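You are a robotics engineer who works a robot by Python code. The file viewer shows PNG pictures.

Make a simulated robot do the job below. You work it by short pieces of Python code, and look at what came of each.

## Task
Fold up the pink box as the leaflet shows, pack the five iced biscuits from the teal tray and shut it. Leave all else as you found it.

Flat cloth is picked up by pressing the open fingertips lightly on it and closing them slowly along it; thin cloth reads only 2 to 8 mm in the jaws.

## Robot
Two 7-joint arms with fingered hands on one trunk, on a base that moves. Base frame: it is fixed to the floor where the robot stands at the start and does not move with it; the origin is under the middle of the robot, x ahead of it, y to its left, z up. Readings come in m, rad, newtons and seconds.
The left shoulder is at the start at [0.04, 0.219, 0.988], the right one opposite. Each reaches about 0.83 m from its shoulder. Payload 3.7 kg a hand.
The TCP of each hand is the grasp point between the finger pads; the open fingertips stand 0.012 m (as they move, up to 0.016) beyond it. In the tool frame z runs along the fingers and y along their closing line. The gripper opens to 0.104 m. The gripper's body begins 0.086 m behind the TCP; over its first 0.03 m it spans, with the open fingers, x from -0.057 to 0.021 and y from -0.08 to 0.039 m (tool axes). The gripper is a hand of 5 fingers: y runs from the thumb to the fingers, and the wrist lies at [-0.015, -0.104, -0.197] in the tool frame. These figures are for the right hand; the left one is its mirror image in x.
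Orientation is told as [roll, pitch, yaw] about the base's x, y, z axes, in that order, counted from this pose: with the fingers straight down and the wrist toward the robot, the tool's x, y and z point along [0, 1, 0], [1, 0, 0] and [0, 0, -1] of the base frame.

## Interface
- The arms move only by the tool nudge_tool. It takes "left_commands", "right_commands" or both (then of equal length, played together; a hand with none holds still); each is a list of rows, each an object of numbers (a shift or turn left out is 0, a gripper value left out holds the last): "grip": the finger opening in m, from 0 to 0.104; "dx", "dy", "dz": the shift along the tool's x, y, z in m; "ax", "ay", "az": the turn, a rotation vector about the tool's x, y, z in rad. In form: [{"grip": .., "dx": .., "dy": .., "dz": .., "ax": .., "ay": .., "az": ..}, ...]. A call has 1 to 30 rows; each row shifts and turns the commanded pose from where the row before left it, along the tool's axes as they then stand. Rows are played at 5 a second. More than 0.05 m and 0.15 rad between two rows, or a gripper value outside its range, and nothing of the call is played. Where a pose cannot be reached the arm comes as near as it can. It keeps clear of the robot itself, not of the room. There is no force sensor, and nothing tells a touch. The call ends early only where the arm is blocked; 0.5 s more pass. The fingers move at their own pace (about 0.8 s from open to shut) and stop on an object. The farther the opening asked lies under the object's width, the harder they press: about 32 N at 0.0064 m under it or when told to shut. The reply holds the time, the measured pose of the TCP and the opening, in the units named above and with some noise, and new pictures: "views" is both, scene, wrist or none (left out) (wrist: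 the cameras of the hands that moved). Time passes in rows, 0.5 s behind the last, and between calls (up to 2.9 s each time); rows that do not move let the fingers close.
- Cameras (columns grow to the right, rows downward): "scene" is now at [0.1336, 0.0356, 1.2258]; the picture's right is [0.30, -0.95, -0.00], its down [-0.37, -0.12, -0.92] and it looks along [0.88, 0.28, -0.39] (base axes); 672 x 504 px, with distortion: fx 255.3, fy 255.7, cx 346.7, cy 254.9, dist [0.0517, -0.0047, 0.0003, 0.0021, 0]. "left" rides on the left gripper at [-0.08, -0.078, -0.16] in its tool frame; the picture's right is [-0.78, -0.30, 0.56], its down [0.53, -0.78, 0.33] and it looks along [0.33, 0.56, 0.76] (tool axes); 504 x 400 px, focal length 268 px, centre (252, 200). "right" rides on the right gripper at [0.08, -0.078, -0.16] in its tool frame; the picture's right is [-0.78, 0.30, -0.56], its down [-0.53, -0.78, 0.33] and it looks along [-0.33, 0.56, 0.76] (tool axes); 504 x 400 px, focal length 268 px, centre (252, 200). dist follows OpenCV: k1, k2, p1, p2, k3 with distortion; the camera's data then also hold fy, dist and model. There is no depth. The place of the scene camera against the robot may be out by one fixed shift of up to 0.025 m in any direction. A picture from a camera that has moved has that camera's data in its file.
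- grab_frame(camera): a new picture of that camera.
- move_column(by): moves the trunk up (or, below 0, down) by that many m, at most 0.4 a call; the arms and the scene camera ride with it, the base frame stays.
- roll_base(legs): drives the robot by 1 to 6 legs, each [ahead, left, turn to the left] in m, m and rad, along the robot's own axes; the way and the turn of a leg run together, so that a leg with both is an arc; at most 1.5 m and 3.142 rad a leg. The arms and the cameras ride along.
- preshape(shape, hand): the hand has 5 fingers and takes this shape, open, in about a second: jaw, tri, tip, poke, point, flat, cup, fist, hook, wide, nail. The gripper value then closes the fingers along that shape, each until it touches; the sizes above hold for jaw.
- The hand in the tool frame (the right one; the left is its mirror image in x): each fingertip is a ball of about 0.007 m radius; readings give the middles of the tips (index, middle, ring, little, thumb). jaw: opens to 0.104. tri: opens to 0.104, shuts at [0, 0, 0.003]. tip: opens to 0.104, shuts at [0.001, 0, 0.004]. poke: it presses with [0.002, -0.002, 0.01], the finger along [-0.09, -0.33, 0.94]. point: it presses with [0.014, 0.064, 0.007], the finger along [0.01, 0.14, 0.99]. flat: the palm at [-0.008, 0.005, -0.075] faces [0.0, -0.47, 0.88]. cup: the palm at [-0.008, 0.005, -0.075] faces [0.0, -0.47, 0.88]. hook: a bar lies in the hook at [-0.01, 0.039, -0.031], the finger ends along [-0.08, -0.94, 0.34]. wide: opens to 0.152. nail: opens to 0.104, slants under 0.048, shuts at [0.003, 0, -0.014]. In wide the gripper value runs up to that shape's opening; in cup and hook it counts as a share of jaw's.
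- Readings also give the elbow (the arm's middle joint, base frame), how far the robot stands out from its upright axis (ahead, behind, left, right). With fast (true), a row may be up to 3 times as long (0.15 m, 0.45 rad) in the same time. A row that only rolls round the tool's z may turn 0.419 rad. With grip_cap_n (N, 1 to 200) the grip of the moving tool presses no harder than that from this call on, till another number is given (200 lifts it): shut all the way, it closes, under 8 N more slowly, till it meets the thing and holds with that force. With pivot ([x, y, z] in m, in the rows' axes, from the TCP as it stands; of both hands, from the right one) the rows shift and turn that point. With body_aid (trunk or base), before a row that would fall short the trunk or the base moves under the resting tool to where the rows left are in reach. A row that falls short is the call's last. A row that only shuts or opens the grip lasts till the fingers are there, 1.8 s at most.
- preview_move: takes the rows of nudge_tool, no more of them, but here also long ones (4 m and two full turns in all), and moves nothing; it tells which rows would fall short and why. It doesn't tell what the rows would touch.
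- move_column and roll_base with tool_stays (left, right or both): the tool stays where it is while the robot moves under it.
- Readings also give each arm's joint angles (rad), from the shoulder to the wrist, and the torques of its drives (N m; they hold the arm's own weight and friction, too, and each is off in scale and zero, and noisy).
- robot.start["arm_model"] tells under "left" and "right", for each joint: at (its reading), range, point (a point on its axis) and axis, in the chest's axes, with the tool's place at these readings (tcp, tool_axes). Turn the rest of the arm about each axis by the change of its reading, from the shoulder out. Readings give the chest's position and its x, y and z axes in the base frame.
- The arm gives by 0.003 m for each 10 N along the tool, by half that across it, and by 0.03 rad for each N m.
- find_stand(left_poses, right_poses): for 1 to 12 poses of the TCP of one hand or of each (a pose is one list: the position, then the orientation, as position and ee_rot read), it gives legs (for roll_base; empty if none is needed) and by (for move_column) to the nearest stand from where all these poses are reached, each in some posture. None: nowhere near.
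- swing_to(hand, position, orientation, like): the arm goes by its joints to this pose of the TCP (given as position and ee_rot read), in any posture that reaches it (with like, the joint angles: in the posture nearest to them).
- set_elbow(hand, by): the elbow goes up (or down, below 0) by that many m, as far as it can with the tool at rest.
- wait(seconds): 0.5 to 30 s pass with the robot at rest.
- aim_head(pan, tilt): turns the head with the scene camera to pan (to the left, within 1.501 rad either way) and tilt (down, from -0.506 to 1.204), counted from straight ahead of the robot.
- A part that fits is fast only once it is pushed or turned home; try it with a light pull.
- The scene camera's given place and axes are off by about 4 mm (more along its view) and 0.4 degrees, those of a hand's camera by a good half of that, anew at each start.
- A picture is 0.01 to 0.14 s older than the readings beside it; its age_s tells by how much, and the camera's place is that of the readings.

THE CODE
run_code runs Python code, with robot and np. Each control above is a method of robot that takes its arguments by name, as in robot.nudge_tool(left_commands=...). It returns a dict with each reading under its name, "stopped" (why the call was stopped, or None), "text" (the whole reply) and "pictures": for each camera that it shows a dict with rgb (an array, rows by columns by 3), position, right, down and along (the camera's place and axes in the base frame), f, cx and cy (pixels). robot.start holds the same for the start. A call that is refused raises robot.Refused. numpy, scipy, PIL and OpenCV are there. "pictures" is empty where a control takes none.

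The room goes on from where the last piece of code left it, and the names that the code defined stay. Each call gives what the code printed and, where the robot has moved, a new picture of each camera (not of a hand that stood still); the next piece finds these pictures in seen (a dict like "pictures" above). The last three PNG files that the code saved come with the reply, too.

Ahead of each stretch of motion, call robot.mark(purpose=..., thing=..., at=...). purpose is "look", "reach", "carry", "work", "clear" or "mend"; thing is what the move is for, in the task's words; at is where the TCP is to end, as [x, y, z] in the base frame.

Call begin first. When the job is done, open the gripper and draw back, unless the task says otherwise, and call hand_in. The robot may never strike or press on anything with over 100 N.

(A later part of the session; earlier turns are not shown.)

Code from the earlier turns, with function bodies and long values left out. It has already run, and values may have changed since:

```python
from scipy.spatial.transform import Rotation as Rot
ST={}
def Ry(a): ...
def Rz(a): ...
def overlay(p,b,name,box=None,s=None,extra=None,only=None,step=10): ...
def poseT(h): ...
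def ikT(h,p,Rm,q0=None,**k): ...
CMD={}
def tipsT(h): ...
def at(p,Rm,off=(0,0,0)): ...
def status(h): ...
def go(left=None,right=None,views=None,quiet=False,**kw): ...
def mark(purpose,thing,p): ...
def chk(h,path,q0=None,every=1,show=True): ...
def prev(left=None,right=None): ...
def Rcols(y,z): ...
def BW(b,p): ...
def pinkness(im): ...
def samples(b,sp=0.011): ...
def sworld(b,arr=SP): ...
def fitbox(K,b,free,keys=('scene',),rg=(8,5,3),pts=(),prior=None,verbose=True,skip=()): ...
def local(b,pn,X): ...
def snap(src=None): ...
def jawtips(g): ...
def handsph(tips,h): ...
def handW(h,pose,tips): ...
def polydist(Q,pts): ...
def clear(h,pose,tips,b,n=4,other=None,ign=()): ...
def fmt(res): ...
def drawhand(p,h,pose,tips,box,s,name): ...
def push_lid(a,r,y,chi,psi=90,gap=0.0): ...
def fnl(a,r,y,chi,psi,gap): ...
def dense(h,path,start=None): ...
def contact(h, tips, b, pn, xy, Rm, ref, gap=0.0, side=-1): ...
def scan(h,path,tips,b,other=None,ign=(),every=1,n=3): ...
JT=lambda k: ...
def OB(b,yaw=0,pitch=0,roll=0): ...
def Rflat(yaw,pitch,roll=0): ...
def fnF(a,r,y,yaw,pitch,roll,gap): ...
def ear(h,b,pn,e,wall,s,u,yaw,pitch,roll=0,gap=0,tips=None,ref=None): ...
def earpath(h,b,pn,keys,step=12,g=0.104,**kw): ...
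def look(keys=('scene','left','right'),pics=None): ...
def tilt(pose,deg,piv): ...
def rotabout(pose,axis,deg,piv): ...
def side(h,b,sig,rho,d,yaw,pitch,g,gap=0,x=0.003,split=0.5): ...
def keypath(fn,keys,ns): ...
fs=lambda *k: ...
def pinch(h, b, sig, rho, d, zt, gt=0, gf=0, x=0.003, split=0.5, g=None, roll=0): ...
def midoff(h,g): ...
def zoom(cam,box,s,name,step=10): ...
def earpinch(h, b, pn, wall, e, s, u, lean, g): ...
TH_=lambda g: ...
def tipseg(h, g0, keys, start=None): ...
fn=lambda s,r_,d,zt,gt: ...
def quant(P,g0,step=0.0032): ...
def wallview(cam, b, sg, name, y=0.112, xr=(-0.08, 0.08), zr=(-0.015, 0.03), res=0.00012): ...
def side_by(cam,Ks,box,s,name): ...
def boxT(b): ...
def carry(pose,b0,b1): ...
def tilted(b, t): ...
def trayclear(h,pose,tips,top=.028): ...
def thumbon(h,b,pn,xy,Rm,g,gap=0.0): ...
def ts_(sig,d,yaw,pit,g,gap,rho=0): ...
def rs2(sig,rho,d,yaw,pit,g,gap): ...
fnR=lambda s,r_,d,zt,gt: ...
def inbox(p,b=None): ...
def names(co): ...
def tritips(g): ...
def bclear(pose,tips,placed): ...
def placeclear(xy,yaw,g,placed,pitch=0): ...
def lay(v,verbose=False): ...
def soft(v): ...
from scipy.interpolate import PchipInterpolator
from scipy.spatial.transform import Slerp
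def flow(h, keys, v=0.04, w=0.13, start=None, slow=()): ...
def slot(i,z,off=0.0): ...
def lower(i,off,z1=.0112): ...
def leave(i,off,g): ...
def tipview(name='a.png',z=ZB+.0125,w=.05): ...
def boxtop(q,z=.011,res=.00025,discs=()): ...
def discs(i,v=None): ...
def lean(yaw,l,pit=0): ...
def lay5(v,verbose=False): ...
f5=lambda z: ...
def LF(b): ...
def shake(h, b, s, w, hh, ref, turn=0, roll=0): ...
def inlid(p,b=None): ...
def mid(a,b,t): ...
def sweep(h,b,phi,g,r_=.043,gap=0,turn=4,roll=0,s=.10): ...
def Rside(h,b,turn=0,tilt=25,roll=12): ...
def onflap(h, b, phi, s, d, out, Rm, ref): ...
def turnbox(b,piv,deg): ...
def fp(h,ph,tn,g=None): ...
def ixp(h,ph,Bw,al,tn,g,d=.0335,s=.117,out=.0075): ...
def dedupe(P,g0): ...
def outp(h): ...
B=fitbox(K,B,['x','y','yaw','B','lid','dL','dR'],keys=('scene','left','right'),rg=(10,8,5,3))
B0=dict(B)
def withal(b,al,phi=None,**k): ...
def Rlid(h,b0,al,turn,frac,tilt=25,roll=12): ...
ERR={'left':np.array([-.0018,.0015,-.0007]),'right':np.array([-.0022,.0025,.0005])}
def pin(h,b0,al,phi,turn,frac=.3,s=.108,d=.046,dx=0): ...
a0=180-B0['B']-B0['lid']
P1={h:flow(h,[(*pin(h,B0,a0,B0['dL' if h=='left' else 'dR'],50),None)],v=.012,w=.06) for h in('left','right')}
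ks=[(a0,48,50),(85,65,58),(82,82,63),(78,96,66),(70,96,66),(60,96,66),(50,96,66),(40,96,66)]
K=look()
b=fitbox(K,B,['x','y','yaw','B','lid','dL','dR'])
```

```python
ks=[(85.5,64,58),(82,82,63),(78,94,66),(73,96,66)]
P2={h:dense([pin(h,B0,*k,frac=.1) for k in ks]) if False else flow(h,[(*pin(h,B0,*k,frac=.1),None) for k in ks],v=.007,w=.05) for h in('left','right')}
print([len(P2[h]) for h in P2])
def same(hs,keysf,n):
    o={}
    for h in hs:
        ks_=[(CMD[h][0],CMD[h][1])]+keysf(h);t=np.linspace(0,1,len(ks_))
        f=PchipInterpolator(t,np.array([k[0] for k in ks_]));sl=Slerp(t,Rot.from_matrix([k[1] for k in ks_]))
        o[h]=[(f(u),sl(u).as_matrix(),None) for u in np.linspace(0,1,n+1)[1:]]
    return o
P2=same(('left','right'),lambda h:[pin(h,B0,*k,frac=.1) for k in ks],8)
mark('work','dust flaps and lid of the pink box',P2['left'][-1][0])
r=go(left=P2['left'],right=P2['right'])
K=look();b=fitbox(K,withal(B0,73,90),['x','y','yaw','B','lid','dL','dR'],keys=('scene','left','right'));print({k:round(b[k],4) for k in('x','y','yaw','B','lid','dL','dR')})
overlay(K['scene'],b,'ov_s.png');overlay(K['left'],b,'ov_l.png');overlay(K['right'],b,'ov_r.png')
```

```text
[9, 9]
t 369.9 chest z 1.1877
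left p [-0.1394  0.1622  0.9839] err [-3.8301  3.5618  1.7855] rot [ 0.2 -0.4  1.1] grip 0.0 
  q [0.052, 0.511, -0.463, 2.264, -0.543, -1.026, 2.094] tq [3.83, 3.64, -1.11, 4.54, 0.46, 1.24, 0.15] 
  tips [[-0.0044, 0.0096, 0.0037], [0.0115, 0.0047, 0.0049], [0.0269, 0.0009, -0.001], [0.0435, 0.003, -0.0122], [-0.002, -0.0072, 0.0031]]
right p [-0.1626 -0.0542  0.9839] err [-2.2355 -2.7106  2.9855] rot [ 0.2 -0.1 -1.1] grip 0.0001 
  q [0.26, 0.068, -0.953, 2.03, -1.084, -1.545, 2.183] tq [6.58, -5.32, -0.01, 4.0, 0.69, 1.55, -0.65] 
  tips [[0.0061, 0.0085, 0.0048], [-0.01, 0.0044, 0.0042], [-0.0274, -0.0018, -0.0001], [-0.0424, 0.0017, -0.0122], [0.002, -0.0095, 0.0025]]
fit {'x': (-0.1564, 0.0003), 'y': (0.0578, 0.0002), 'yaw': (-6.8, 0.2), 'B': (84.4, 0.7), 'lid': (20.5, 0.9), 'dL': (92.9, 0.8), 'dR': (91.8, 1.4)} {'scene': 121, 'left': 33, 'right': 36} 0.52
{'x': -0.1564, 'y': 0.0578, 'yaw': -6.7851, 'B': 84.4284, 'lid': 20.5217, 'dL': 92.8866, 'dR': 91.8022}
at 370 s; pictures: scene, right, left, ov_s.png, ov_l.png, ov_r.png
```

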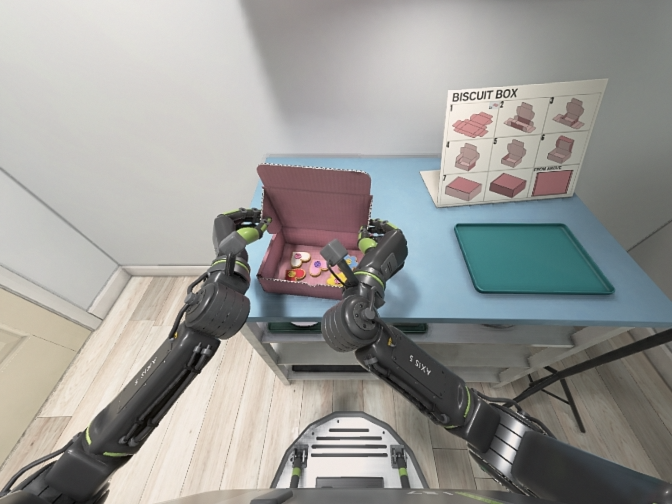

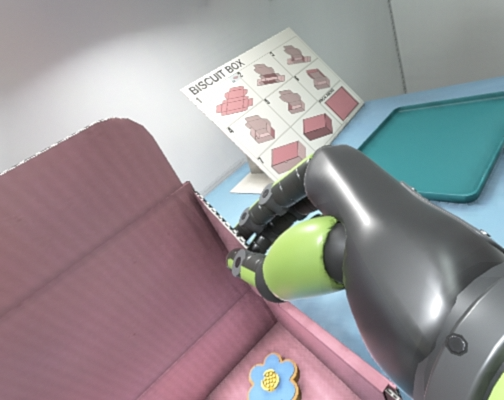

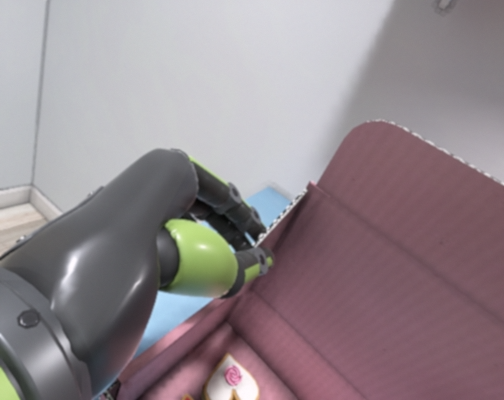

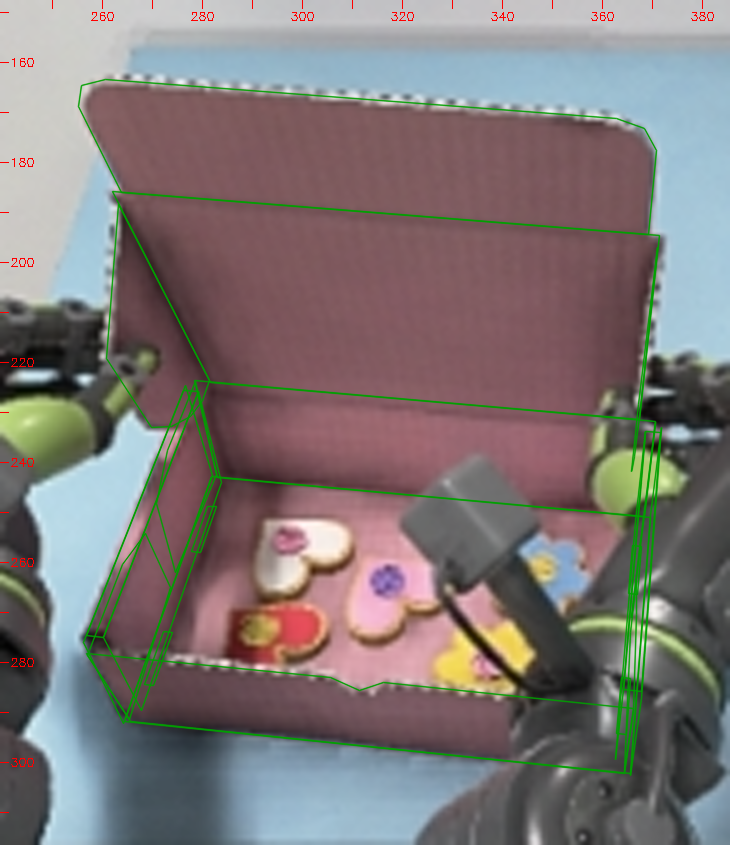

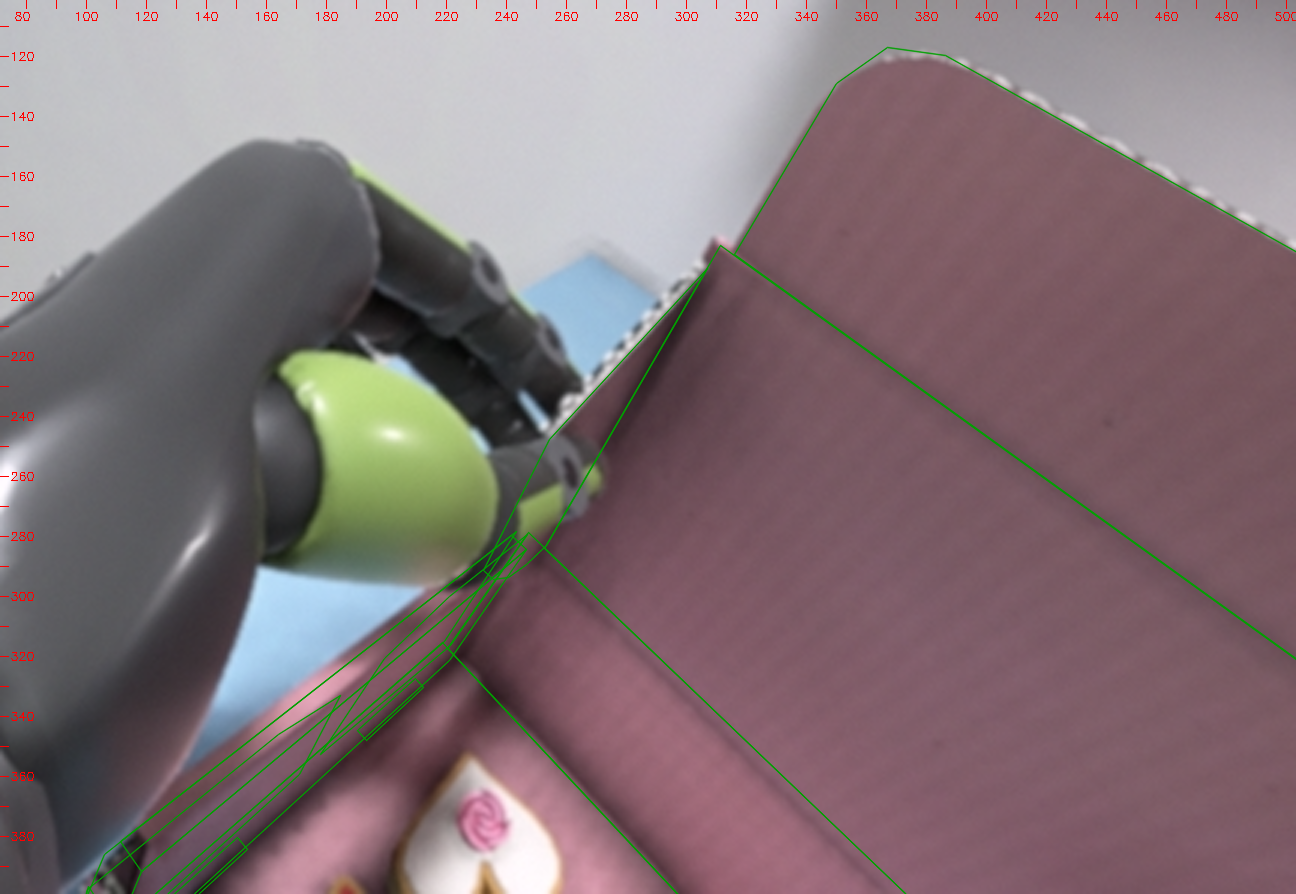

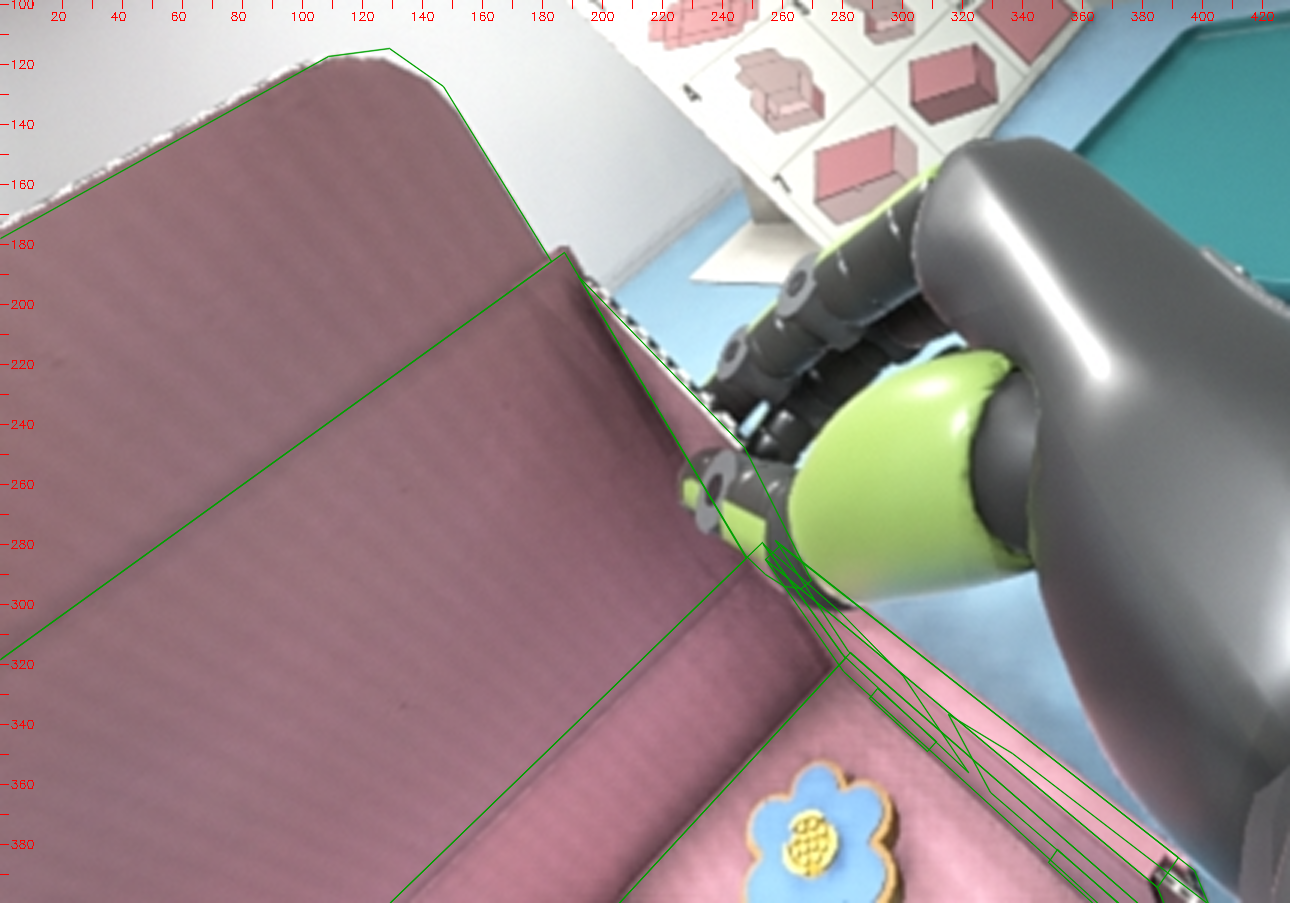

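```python
B.update(b)
ks=[(65,96,66,0),(57,96,66,.001),(49,96,66,.004),(42,96,66,.007)]
P3=same(('left','right'),lambda h:[pin(h,B0,*k[:3],frac=.1,dx=k[3]) for k in ks],10)
mark('work','lid of the pink box',P3['left'][-1][0])
r=go(left=P3['left'],right=P3['right'])
K=look();b=fitbox(K,withal(B,44,92,x=B['x']+.005),['x','y','yaw','B','lid','dL','dR'],keys=('scene','left','right'));print({k:round(b[k],4) for k in('x','y','yaw','B','lid','dL','dR')})
overlay(K['scene'],b,'ov_s.png');overlay(K['left'],b,'ov_l.png');overlay(K['right'],b,'ov_r.png')
```

```text
t 372.3 chest z 1.1864
left p [-0.1677  0.166   0.9327] err [-3.535   3.9206  2.0248] rot [-0.3 -0.5  1.1] grip 0.0 
  q [-0.166, 0.468, -0.426, 2.189, -0.84, -0.808, 2.313] tq [2.38, 2.99, -1.1, 4.32, -0.05, 1.76, 0.21] 
  tips [[-0.0061, 0.0105, 0.0053], [0.0115, 0.0047, 0.0049], [0.0269, 0.0009, -0.001], [0.0435, 0.003, -0.0122], [0.0004, -0.0059, 0.0028]]
right p [-0.1925 -0.0507  0.9335] err [-3.5646 -2.6714  4.0248] rot [ 0.1 -0.7 -1. ] grip 0.0001 
  q [0.147, 0.127, -1.037, 1.944, -1.243, -1.494, 2.405] tq [4.92, -3.74, 0.59, 3.84, 0.58, 1.56, -0.64] 
  tips [[0.006, 0.0089, 0.0052], [-0.0104, 0.0038, 0.0057], [-0.0274, -0.0018, -0.0001], [-0.0424, 0.0017, -0.0122], [-0.0011, -0.009, 0.0024]]
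fit {'x': (-0.1457, 0.0002), 'y': (0.0572, 0.0002), 'yaw': (-7.7, 0.1), 'B': (88.1, 0.3), 'lid': (47.6, 0.3), 'dL': (94.6, 1.3), 'dR': (91.2, 2.0)} {'scene': 138, 'left': 26, 'right': 25} 0.53
{'x': -0.1457, 'y': 0.0572, 'yaw': -7.6613, 'B': 88.1016, 'lid': 47.635, 'dL': 94.5854, 'dR': 91.1923}
at 372 s; pictures: scene, right, left, ov_s.png, ov_l.png, ov_r.png
```

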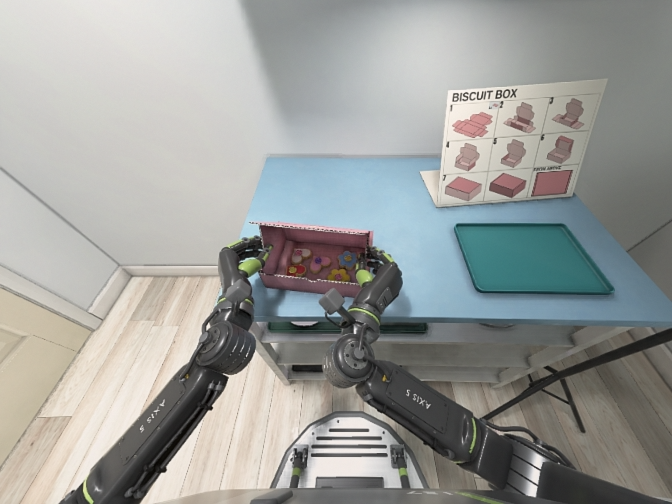

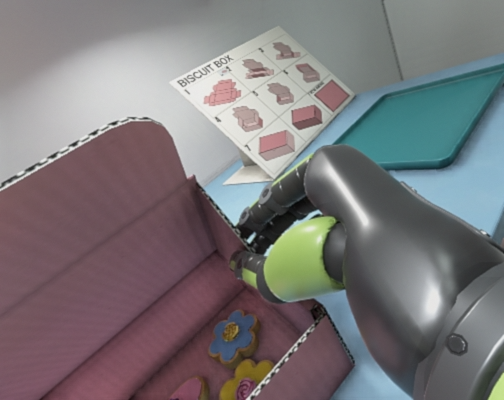

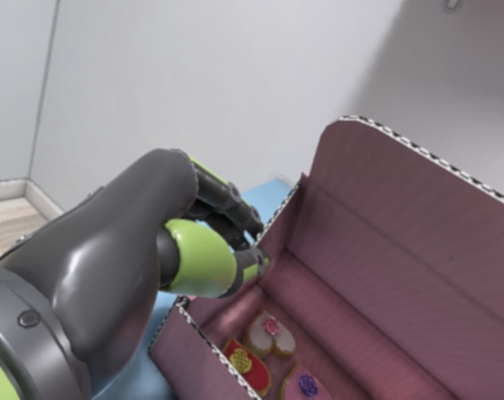

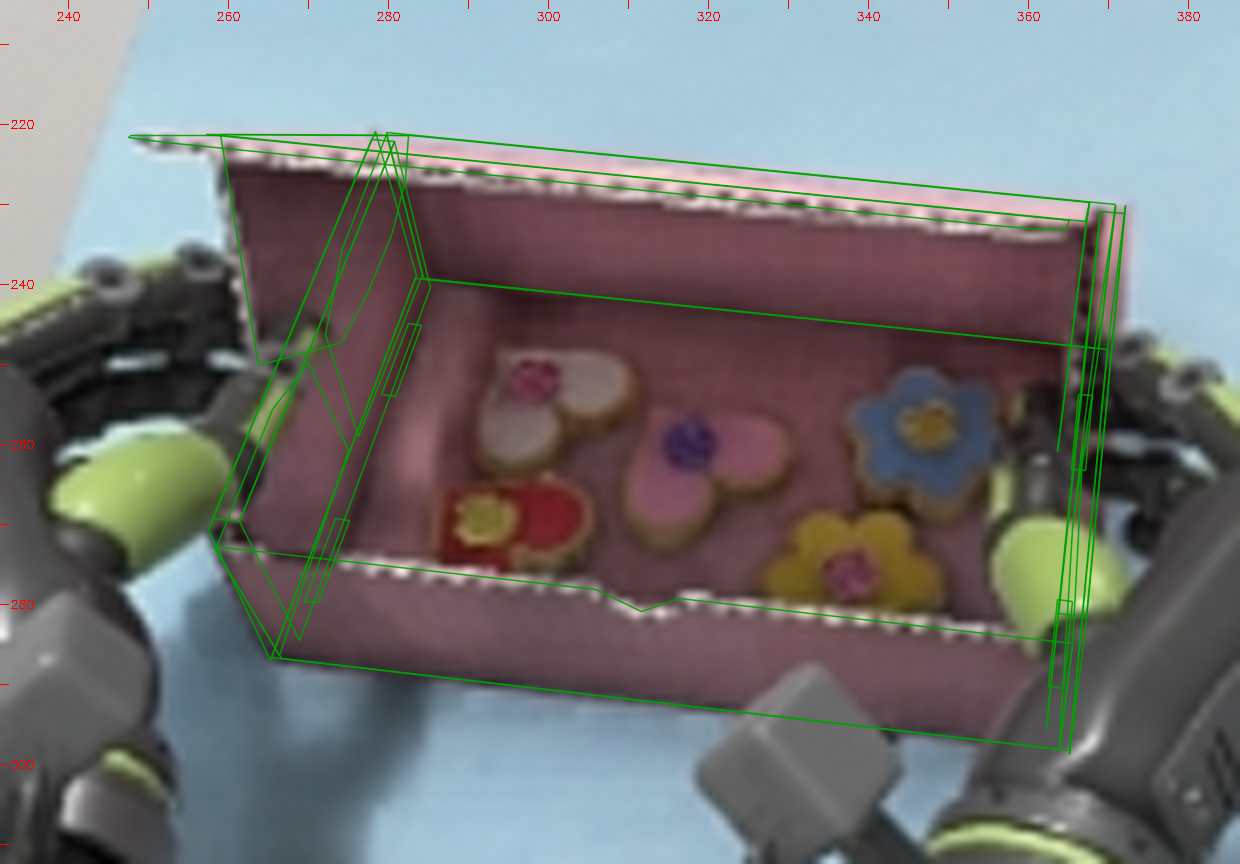

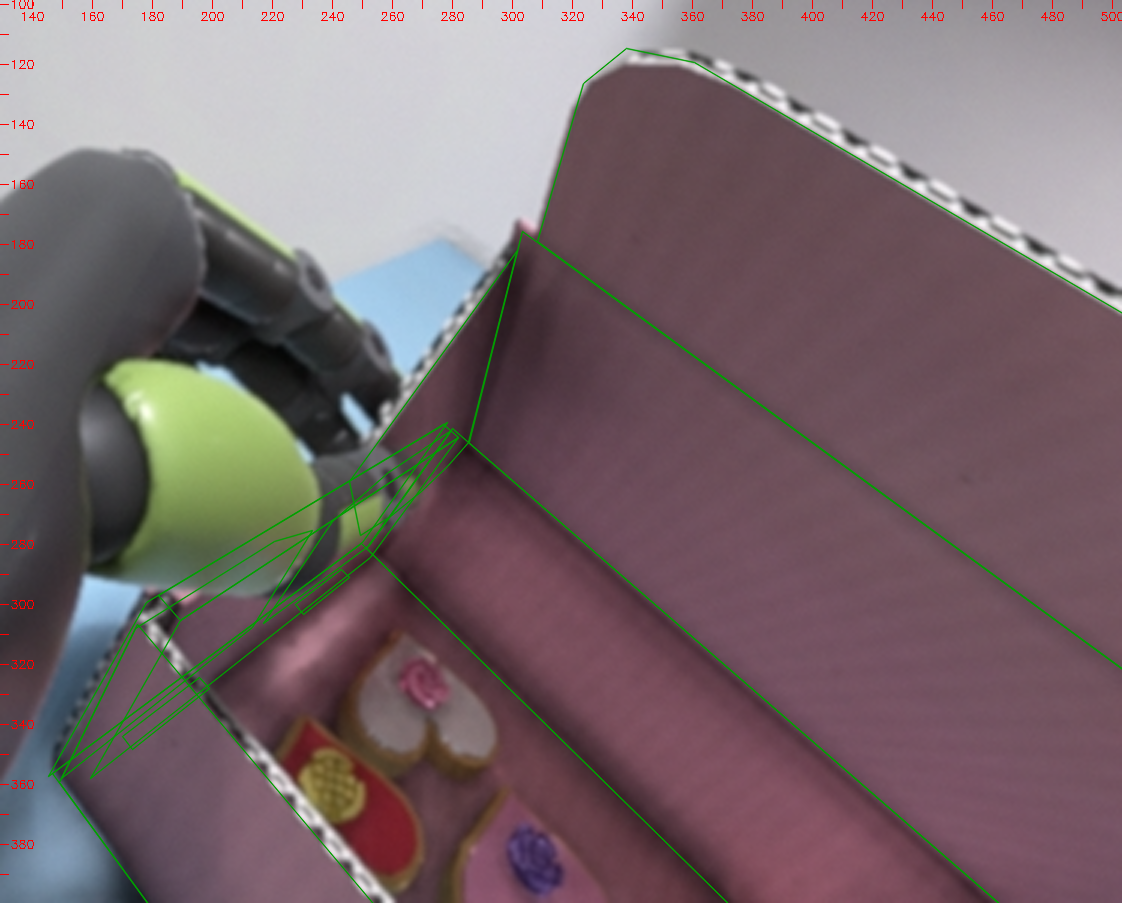

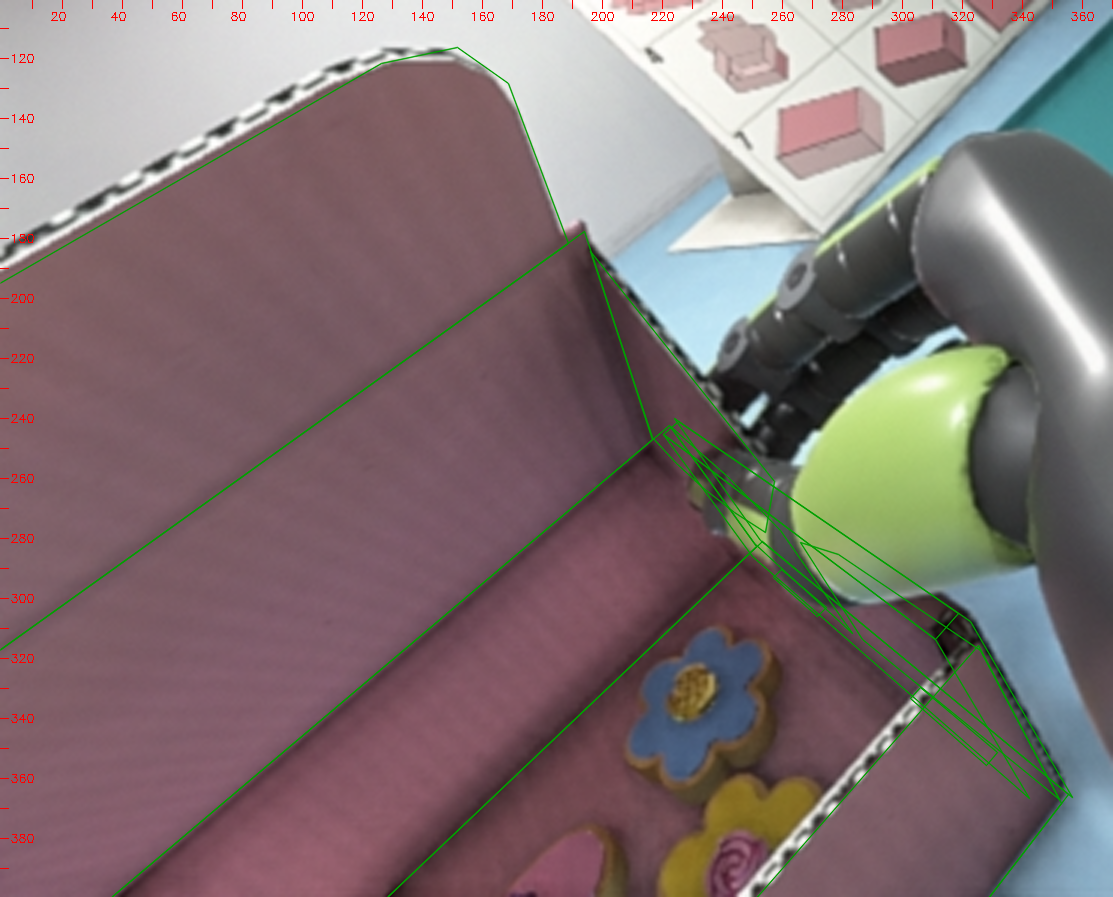

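```python
B.update(b);B1=dict(B)
def vpose(b,theta,g,d,lam,yw,w=0.02,gap=0.0,toff=0.0,al=None):
    # right hand: thumb on the tuck's outer face at d (fold theta), lowest fingertip 'gap' above the lid's outer face
    if al is not None:b=withal(b,al)
    o,A=LF(b);S,Y,N=A.T;t=np.radians(theta);e=S*np.cos(t)+N*np.sin(t);n=S*np.sin(t)-N*np.cos(t)
    th=o+S*.1498+Y*w+e*d+n*(.0075+.0015+toff);tp=jawtips(g)
    def Rm(a):
        R_=np.c_[Y,-S,N]
        R_=Rot.from_rotvec(N*np.radians(-yw)).as_matrix()@R_@Ry(lam)
        return Rot.from_rotvec(np.cross(S,N)*a).as_matrix()@R_
    def f(a):
        p=th+(tp[:4]-tp[4])@Rm(a).T;return ((p-o)@N).max()+.0085+gap
    from scipy.optimize import brentq
    a=brentq(f,-.6,1.3);R_=Rm(a)
    return at(th,R_,tp[4])
for lam,yw in((15,10),(25,10),(35,10),(25,25)):
    print('lam',lam,'yw',yw);q=np.array(ST['right_joint angles'])
    for al,th,g,d in((44.3,0,.104,.046),(44.3,50,.094,.044),(44.3,108,.07,.04),(20,108,.07,.04)):
        k=vpose(B1,th,g,d,lam,yw,al=al);bb=withal(B1,al,tuck=th)
        q,ep,er,mg,el=ikT('right',k[0],k[1],q,it=80)
        tp=k[0]+jawtips(g)@k[1].T
        print(al,th,k[0].round(3),'z',k[1][:,2].round(2),q.round(2),'%.3f %.2f mg %.2f'%(ep,er,mg),el.round(2),'| ring',inlid(tp[2],bb).round(3),fmt(clear('right',k,jawtips(g),bb,3,other=handW('left',CMD['left'],jawtips(0)),ign=[('tip.','.*')])))
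```

```text
lam 15 yw 10
44.3 0 [-0.152  0.088  0.995] z [-0.64  0.34 -0.69] [ 1.42  0.03 -1.26  1.04  1.52 -1.52  1.14] 0.000 0.00 mg 0.43 [-0.29 -0.23  1.15] | ring [ 0.073  0.014 -0.008] thumb/tuck 11  f2/lid 12  f1/lid 13
44.3 50 [-0.164  0.089  0.981] z [-0.37  0.31 -0.88] [ 1.5   0.16 -1.48  1.46  1.31 -1.3   1.42] 0.000 0.00 mg 0.56 [-0.29 -0.27  1.17] | ring [ 0.078  0.012 -0.01 ] thumb/tuck 10  f2/lid 12  f1/lid 12
44.3 108 [-0.154  0.085  0.961] z [-0.11  0.27 -0.96] [ 1.47  0.19 -1.56  1.64  0.95 -1.27  1.6 ] 0.000 0.00 mg 0.59 [-0.29 -0.28  1.16] | ring [ 0.073  0.008 -0.011] thumb/tuck 5  f1/lid 12  f0/lid 12
20 108 [-0.175  0.088  0.917] z [ 0.29  0.22 -0.93] [ 1.2   0.16 -1.62  1.86  0.22 -1.48  1.74] 0.000 0.00 mg 0.53 [-0.31 -0.27  1.07] | ring [ 0.073  0.008 -0.011] cam/other-cam -10  thumb/tuck 5  f1/lid 12
lam 25 yw 10
44.3 0 [-0.15   0.088  0.997] z [-0.58  0.5  -0.65] [ 1.3   0.12 -1.13  1.22  1.42 -1.46  1.27] 0.000 0.00 mg 0.53 [-0.3  -0.26  1.11] | ring [ 0.073  0.015 -0.008] thumb/tuck 11  f2/lid 11  f1/lid 15
44.3 50 [-0.163  0.088  0.982] z [-0.33  0.46 -0.82] [ 1.36  0.25 -1.34  1.58  1.18 -1.25  1.5 ] 0.000 0.00 mg 0.65 [-0.3  -0.29  1.13] | ring [ 0.078  0.013 -0.008] thumb/tuck 9  f2/lid 10  f1/lid 13
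44.3 108 [-0.154  0.085  0.962] z [-0.09  0.43 -0.9 ] [ 1.32  0.28 -1.43  1.73  0.82 -1.2   1.62] 0.000 0.00 mg 0.68 [-0.3  -0.3   1.11] | ring [ 0.071  0.009 -0.008] thumb/tuck 4  f2/lid 10  f1/lid 12
20 108 [-0.175  0.088  0.918] z [ 0.29  0.38 -0.88] [ 1.02  0.26 -1.48  1.92  0.07 -1.32  1.69] 0.000 0.00 mg 0.59 [-0.34 -0.3   1.03] | ring [ 0.071  0.009 -0.008] thumb/tuck 4  cam/other-cam 10  f2/lid 10
lam 35 yw 10
44.3 0 [-0.149  0.087  0.999] z [-0.5   0.64 -0.59] [ 1.17  0.18 -0.99  1.37  1.3  -1.4   1.37] 0.000 0.00 mg 0.58 [-0.31 -0.28  1.07] | ring [ 0.073  0.017 -0.008] thumb/tuck 10  f2/lid 10  f3/lid 14
44.3 50 [-0.163  0.088  0.984] z [-0.27  0.61 -0.75] [ 1.18  0.3  -1.18  1.68  1.03 -1.21  1.54] 0.000 0.00 mg 0.70 [-0.32 -0.31  1.08] | ring [ 0.078  0.015 -0.008] thumb/tuck 8  f2/lid 9  f3/lid 13
44.3 108 [-0.154  0.085  0.963] z [-0.05  0.58 -0.81] [ 1.12  0.34 -1.26  1.81  0.67 -1.13  1.6 ] 0.000 0.00 mg 0.70 [-0.33 -0.32  1.06] | ring [ 0.071  0.011 -0.009] thumb/tuck 4  f2/lid 9  f3/lid 12
20 108 [-0.176  0.088  0.92 ] z [ 0.29  0.53 -0.8 ] [ 0.83  0.33 -1.33  1.95 -0.06 -1.11  1.63] 0.000 0.00 mg 0.56 [-0.38 -0.32  0.98] | ring [ 0.071  0.011 -0.009] thumb/tuck 4  f2/lid 9  f3/lid 12
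lam 25 yw 25
44.3 0 [-0.152  0.103  1.   ] z [-0.66  0.48 -0.58] [ 1.26  0.09 -1.07  1.1   1.52 -1.4   0.95] 0.000 0.00 mg 0.49 [-0.3  -0.24  1.1 ] | ring [ 0.076  0.047 -0.008] thumb/tuck 11  f2/lid 11  f1/lid 15
44.3 50 [-0.165  0.103  0.984] z [-0.42  0.44 -0.79] [ 1.29  0.23 -1.25  1.49  1.29 -1.18  1.14] 0.000 0.00 mg 0.63 [-0.3  -0.29  1.11] | ring [ 0.08   0.043 -0.009] thumb/tuck 9  f2/lid 11  f1/lid 12
44.3 108 [-0.156  0.096  0.963] z [-0.17  0.41 -0.9 ] [ 1.26  0.29 -1.35  1.67  0.93 -1.08  1.25] 0.000 0.00 mg 0.69 [-0.31 -0.31  1.1 ] | ring [ 0.073  0.033 -0.011] thumb/tuck 4  f0/lid 12  f1/lid 12
20 108 [-0.177  0.099  0.919] z [ 0.22  0.36 -0.91] [ 1.04  0.29 -1.44  1.89  0.2  -1.13  1.41] 0.000 0.00 mg 0.62 [-0.34 -0.31  1.03] | ring [ 0.073  0.033 -0.011] thumb/tuck 4  f0/lid 12  f1/lid 12
at 372 s; pictures: none, as the robot has not moved
```

```python
pL=poseT('left');tl=np.array(ST['left_fingertips'] if 'left_fingertips' in ST else jawtips(0));
print([k for k in ST if 'tip' in k.lower()])
print(inlid(tipsT('left'),B1).round(3));print(inlid(tipsT('right'),B1).round(3))
for th in(0,30,50,60,70,80,90,100,108):
    print(th,fmt(clear('left',pL,jawtips(0),withal(B1,44.3,tuck=th),3,ign=[('.*','(?!tuck).*')])))
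s,lab=handW('left',pL,jawtips(0));print(np.c_[inlid(s[lab=='thumb',:3],B1),s[lab=='thumb',3]].round(3))
print(inbox(tipsT('left')[2],B1),inbox(tipsT('left')[3],B1))
```

```text
['left_fingertips', 'right_fingertips']
[[0.109 0.11  0.038]
 [0.101 0.111 0.055]
 [0.099 0.115 0.071]
 [0.1   0.127 0.088]
 [0.11  0.099 0.052]]
[[ 0.107 -0.117  0.035]
 [ 0.099 -0.118  0.05 ]
 [ 0.095 -0.121  0.069]
 [ 0.097 -0.134  0.083]
 [ 0.108 -0.105  0.051]]
0 f0/tuck 44  tip0/tuck 49  thumb/tuck 58
30 f0/tuck 45  palm/tuck 46  tip0/tuck 49
50 thumb/tuck 31  palm/tuck 35  f0/tuck 38
60 thumb/tuck 22  palm/tuck 32  f0/tuck 34
70 thumb/tuck 15  f0/tuck 30  palm/tuck 33
80 thumb/tuck 9  f0/tuck 27  palm/tuck 36
90 thumb/tuck 4  f0/tuck 23  tip4/tuck 32
100 thumb/tuck 0  f0/tuck 17  tip4/tuck 22
108 thumb/tuck -3  f0/tuck 13  tip4/tuck 14
[[0.209 0.11  0.103 0.017]
 [0.197 0.105 0.099 0.016]
 [0.185 0.1   0.094 0.014]
 [0.173 0.096 0.089 0.013]
 [0.161 0.091 0.084 0.012]
 [0.161 0.091 0.084 0.01 ]
 [0.151 0.092 0.078 0.01 ]
 [0.141 0.093 0.071 0.009]
 [0.13  0.094 0.065 0.008]
 [0.12  0.096 0.059 0.008]]
[-0.0417  0.1154  0.0859] [-0.0538  0.1268  0.0745]
at 372 s; pictures: none, as the robot has not moved
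```

```python
o,A=LF(B1);S_,Y_,N_=A.T
LAM,YW=25,10
Bs=dict(B1,y=B1['y']-.006)
kV=vpose(Bs,0,.104,.046,LAM,YW,gap=.016,toff=.016)
p0,Rr=CMD['right']
def rmid(t): return mid((p0,Rr),kV,t)[1]
k1=(p0+.028*(S_*.85+N_*.5)-Y_*.004+[0,0,.004],Rr,None)
k2=(BW(B1,(-.085,-.155,.135)),rmid(.15),None)
k3=(BW(B1,(-.05,-.16,.20)),rmid(.5),.06)
k4=(BW(B1,(-.005,-.09,.225)),rmid(.85),.104)
k5=(kV[0],kV[1],None)
PR=flow('right',[k1,k2,k3,k4,k5],v=.03,w=.13)
g=.022;gs=[]
for k in PR:
    if k[2] is not None:tg=k[2]
    elif not gs:tg=g
    g=g+np.clip(tg-g,-.026,.026);gs.append(g)
for i,(k,g) in enumerate(zip(PR,gs)):
    print(i,inbox(k[0],B1).round(3),round(g,3),fmt(clear('right',k,jawtips(g),dict(Bs,dR=84),3,other=handW('left',pL,jawtips(0)))))
chk('right',PR,every=3)
print(prev(None,PR))
```

```text
0 [-0.056 -0.114  0.118] 0.022 tip0/dR -2  tip1/dR 2  f0/dR 9
1 [-0.075 -0.133  0.126] 0.022 tip0/dR 23  tip1/dR 25  tip4/dR 27
2 [-0.085 -0.154  0.134] 0.022 tip4/dR 43  tip0/dR 45  tip1/dR 48
3 [-0.083 -0.158  0.146] 0.048 tip0/dR 53  tip4/dR 55  tip1/dR 58
4 [-0.077 -0.16   0.161] 0.06 tip0/dR 55  tip0/lid 57  tip0/tuck 60
5 [-0.068 -0.161  0.176] 0.06 tip4/tuck 49  tip0/lid 53  thumb/tuck 53
6 [-0.059 -0.161  0.19 ] 0.06 tip4/tuck 39  thumb/tuck 44  tip0/lid 51
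7 [-0.05 -0.16  0.2 ] 0.086 tip4/tuck 37  thumb/tuck 42  tip0/dR 59
8 [-0.04  -0.155  0.207] 0.104 tip4/tuck 33  thumb/tuck 40  tip0/dR 62
9 [-0.03  -0.143  0.214] 0.104 tip4/tuck 25  thumb/tuck 34  tip1/dR 56
10 [-0.02  -0.126  0.22 ] 0.104 tip4/tuck 20  thumb/tuck 30  tip1/lid 51
11 [-0.011 -0.107  0.224] 0.104 tip4/tuck 24  thumb/tuck 34  tip2/lid 47
12 [-0.004 -0.088  0.225] 0.104 tip4/tuck 30  thumb/tuck 40  tip2/lid 47
13 [-0.    -0.066  0.222] 0.104 tip4/tuck 32  thumb/tuck 42  tip2/lid 45
14 [ 0.002 -0.039  0.213] 0.104 tip4/tuck 29  tip2/lid 39  thumb/tuck 40
15 [ 0.004 -0.009  0.201] 0.104 tip4/tuck 24  tip2/lid 29  tip1/lid 33
16 [0.003 0.024 0.186] 0.104 tip4/tuck 16  tip2/lid 16  tip1/lid 19
0 [-0.216 -0.048  0.94 ] [ 0.04  0.1  -1.    2.02 -1.31 -1.43  2.33] err 0.000 0.00 mg 0.49 [-0.58 -0.25  0.87]
3 [-0.249 -0.088  0.968] [-0.09  0.2  -0.75  2.48 -0.76 -1.36  1.77] err 0.000 0.00 mg 0.04 [-0.62 -0.28  0.87]
6 [-0.226 -0.094  1.013] [ 0.27  0.13 -0.4   2.51 -0.01 -1.78  1.36] err 0.003 0.01 mg 0.00 [-0.5  -0.27  0.89]
9 [-0.194 -0.08   1.037] [ 0.79  0.5  -0.56  2.22  0.8  -1.75  1.65] err 0.000 0.00 mg 0.26 [-0.39 -0.38  1.  ]
12 [-0.162 -0.029  1.048] [ 1.23  0.5  -0.95  1.73  1.31 -1.54  1.5 ] err 0.000 0.00 mg 0.47 [-0.33 -0.37  1.1 ]
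15 [-0.143  0.048  1.024] [ 1.38  0.27 -1.18  1.34  1.49 -1.43  1.32] err 0.000 0.00 mg 0.58 [-0.3  -0.3   1.14]
16 [-0.139  0.08   1.008] [ 1.39  0.15 -1.23  1.17  1.54 -1.41  1.24] err 0.000 0.00 mg 0.55 [-0.29 -0.26  1.14]
right hand would fall short: row 5, 6, 7, 8, 9 (row 5: joint 4 at its end (1 is at the shoulder); short by 0.01 m and 0.087 rad; another posture of the arm reaches the last pose; with body_aid the robot looks for a place from which the rows are in reach)
right fingertips at the last pose, as now bent (base frame): [[0.619, 0.177, 1.002], [0.615, 0.161, 0.998], [0.613, 0.143, 0.998], [0.623, 0.125, 0.996], [0.607, 0.166, 1.011]]
None
at 372 s; pictures: scene
```

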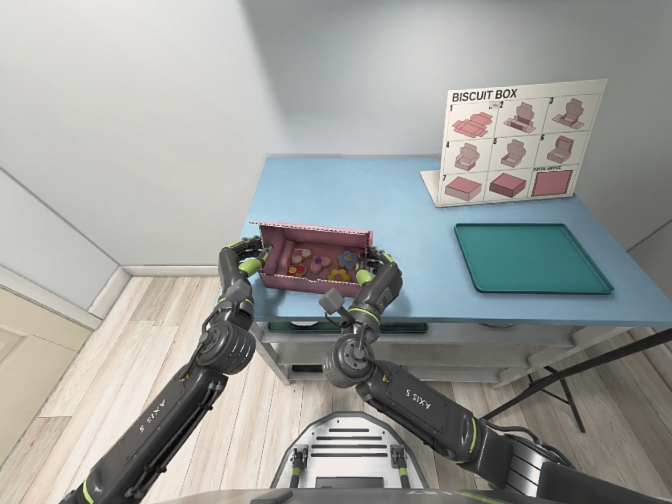

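```python
k2=(BW(B1,(-.072,-.148,.130)),rmid(.06),None)
k3=(BW(B1,(-.012,-.17,.175)),rmid(.42),.06)
k4=(BW(B1,(.012,-.095,.215)),rmid(.82),.104)
PR=flow('right',[k1,k2,k3,k4,k5],v=.03,w=.13)
g=.022;gs=[]
for k in PR:
    if k[2] is not None:tg=k[2]
    elif not gs:tg=g
    g=g+np.clip(tg-g,-.026,.026);gs.append(g)
for i,(k,g) in enumerate(zip(PR,gs)):
    print(i,inbox(k[0],B1).round(3),round(g,3),fmt(clear('right',k,jawtips(g),dict(Bs,dR=84),3,other=handW('left',pL,jawtips(0)))))
chk('right',PR,every=2)
prev(None,PR)
```

```text
0 [-0.056 -0.114  0.118] 0.022 tip0/dR -2  tip1/dR 2  f0/dR 9
1 [-0.071 -0.141  0.127] 0.022 tip4/dR 22  tip0/dR 28  tip1/dR 31
2 [-0.069 -0.155  0.136] 0.048 tip4/dR 33  thumb/dR 44  tip0/dR 49
3 [-0.058 -0.162  0.146] 0.06 tip4/dR 35  thumb/dR 46  tip0/dR 58
4 [-0.043 -0.167  0.155] 0.06 tip4/dR 34  thumb/dR 45  tip4/lid 48
5 [-0.028 -0.17   0.164] 0.06 tip4/dR 33  tip4/lid 38  tip4/tuck 39
6 [-0.015 -0.17   0.172] 0.06 tip4/lid 33  tip4/dR 34  tip4/tuck 34
7 [-0.007 -0.168  0.181] 0.086 tip4/tuck 28  tip4/lid 33  thumb/tuck 34
8 [-0.    -0.159  0.19 ] 0.104 tip4/tuck 20  thumb/tuck 27  tip4/lid 37
9 [ 0.005 -0.146  0.2  ] 0.104 tip4/tuck 14  thumb/tuck 24  tip4/lid 41
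10 [ 0.009 -0.129  0.208] 0.104 tip4/tuck 16  thumb/tuck 27  tip4/lid 48
11 [ 0.011 -0.111  0.213] 0.104 tip4/tuck 24  thumb/tuck 33  tip4/lid 56
12 [ 0.012 -0.092  0.215] 0.104 tip4/tuck 30  thumb/tuck 39  tip2/lid 53
13 [ 0.012 -0.07   0.213] 0.104 tip4/tuck 31  thumb/tuck 41  tip2/lid 48
14 [ 0.01  -0.042  0.207] 0.104 tip4/tuck 29  thumb/tuck 39  tip2/lid 41
15 [ 0.007 -0.011  0.198] 0.104 tip4/tuck 24  tip2/lid 30  tip1/lid 34
16 [0.003 0.024 0.186] 0.104 tip4/tuck 16  tip2/lid 16  tip1/lid 19
0 [-0.216 -0.048  0.94 ] [ 0.04  0.1  -1.    2.02 -1.31 -1.43  2.33] err 0.000 0.00 mg 0.49 [-0.58 -0.25  0.87]
2 [-0.235 -0.087  0.959] [-0.09  0.19 -0.83  2.32 -1.05 -1.31  2.03] err 0.000 0.00 mg 0.19 [-0.62 -0.28  0.87]
4 [-0.211 -0.103  0.977] [ 0.04  0.21 -0.6   2.45 -0.49 -1.39  1.66] err 0.000 0.00 mg 0.07 [-0.57 -0.29  0.88]
6 [-0.183 -0.11   0.995] [ 0.28  0.24 -0.4   2.39  0.03 -1.59  1.46] err 0.000 0.00 mg 0.12 [-0.5  -0.3   0.89]
8 [-0.167 -0.1    1.013] [ 0.55  0.37 -0.4   2.24  0.47 -1.71  1.48] err 0.000 0.00 mg 0.28 [-0.43 -0.34  0.94]
10 [-0.154 -0.072  1.03 ] [ 0.88  0.49 -0.62  2.    0.88 -1.65  1.55] err 0.000 0.00 mg 0.36 [-0.37 -0.37  1.02]
12 [-0.146 -0.036  1.038] [ 1.15  0.47 -0.87  1.72  1.2  -1.56  1.46] err 0.000 0.00 mg 0.45 [-0.33 -0.37  1.08]
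14 [-0.141  0.014  1.029] [ 1.29  0.36 -1.06  1.49  1.37 -1.48  1.38] err 0.000 0.00 mg 0.53 [-0.31 -0.33  1.11]
16 [-0.139  0.08   1.008] [ 1.37  0.14 -1.19  1.17  1.5  -1.43  1.24] err 0.000 0.00 mg 0.54 [-0.29 -0.26  1.13]
every row is in reach
right fingertips at the last pose, as now bent (base frame): [[0.62, 0.178, 1.001], [0.615, 0.161, 0.997], [0.613, 0.143, 0.997], [0.623, 0.126, 0.996], [0.607, 0.166, 1.011]]
at 372 s; pictures: scene
```

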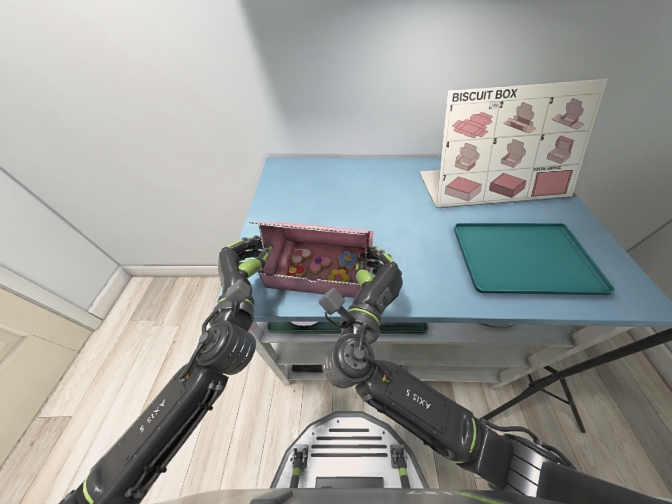

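```python
mark('clear','right dust flap',PR[2][0])
r=go(right=[(p0,Rr,.022)]+[(k[0],k[1],None) for k in PR[:2]])
status('left')
K=look();b=fitbox(K,dict(Bs,dR=85,dL=88),['x','y','yaw','B','lid','dL','dR'],keys=('scene','left','right'));print({k:round(b[k],4) for k in('x','y','yaw','B','lid','dL','dR')})
overlay(K['scene'],b,'ov_s.png');overlay(K['left'],b,'ov_l.png');overlay(K['right'],b,'ov_r.png')
```

```text
t 374.9 chest z 1.1869
right p [-0.2358 -0.0725  0.9491] err [-0.884   0.6978 -0.5191] rot [-0.1  0.   0. ] grip 0.0228 
  q [0.065, 0.246, -1.058, 2.203, -1.18, -1.517, 2.262] tq [5.47, -1.52, 3.22, 5.82, -1.02, 0.65, -0.43] 
  tips [[0.0053, 0.0181, 0.0045], [-0.0106, 0.0186, 0.0036], [-0.026, 0.018, 0.0007], [-0.0421, 0.0213, -0.0114], [0.0003, -0.0187, 0.0041]]
left p [-0.1666  0.1618  0.9324] err [-2.5054 -0.2484  1.7248] rot [-0.1 -0.3  0.2] grip 0.0 
  q [-0.162, 0.473, -0.433, 2.189, -0.831, -0.799, 2.307] tq [2.32, 5.21, 1.45, 4.04, -0.5, 0.33, 0.17] 
  tips [[-0.0063, 0.0098, 0.0041], [0.0108, 0.0041, 0.0039], [0.0269, 0.0009, -0.001], [0.0435, 0.003, -0.0122], [0.0002, -0.0057, 0.0036]]
fit {'x': (-0.1567, 0.0002), 'y': (0.045, 0.0002), 'yaw': (-13.2, 0.1), 'B': (87.9, 0.3), 'lid': (48.1, 0.3), 'dL': (86.6, 1.2), 'dR': (85.0, 18.0)} {'scene': 178, 'left': 25, 'right': 57} 0.55
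{'x': -0.1567, 'y': 0.045, 'yaw': -13.2221, 'B': 87.8977, 'lid': 48.112, 'dL': 86.571, 'dR': 85.0}
at 375 s; pictures: scene, right, left, ov_s.png, ov_l.png, ov_r.png
```

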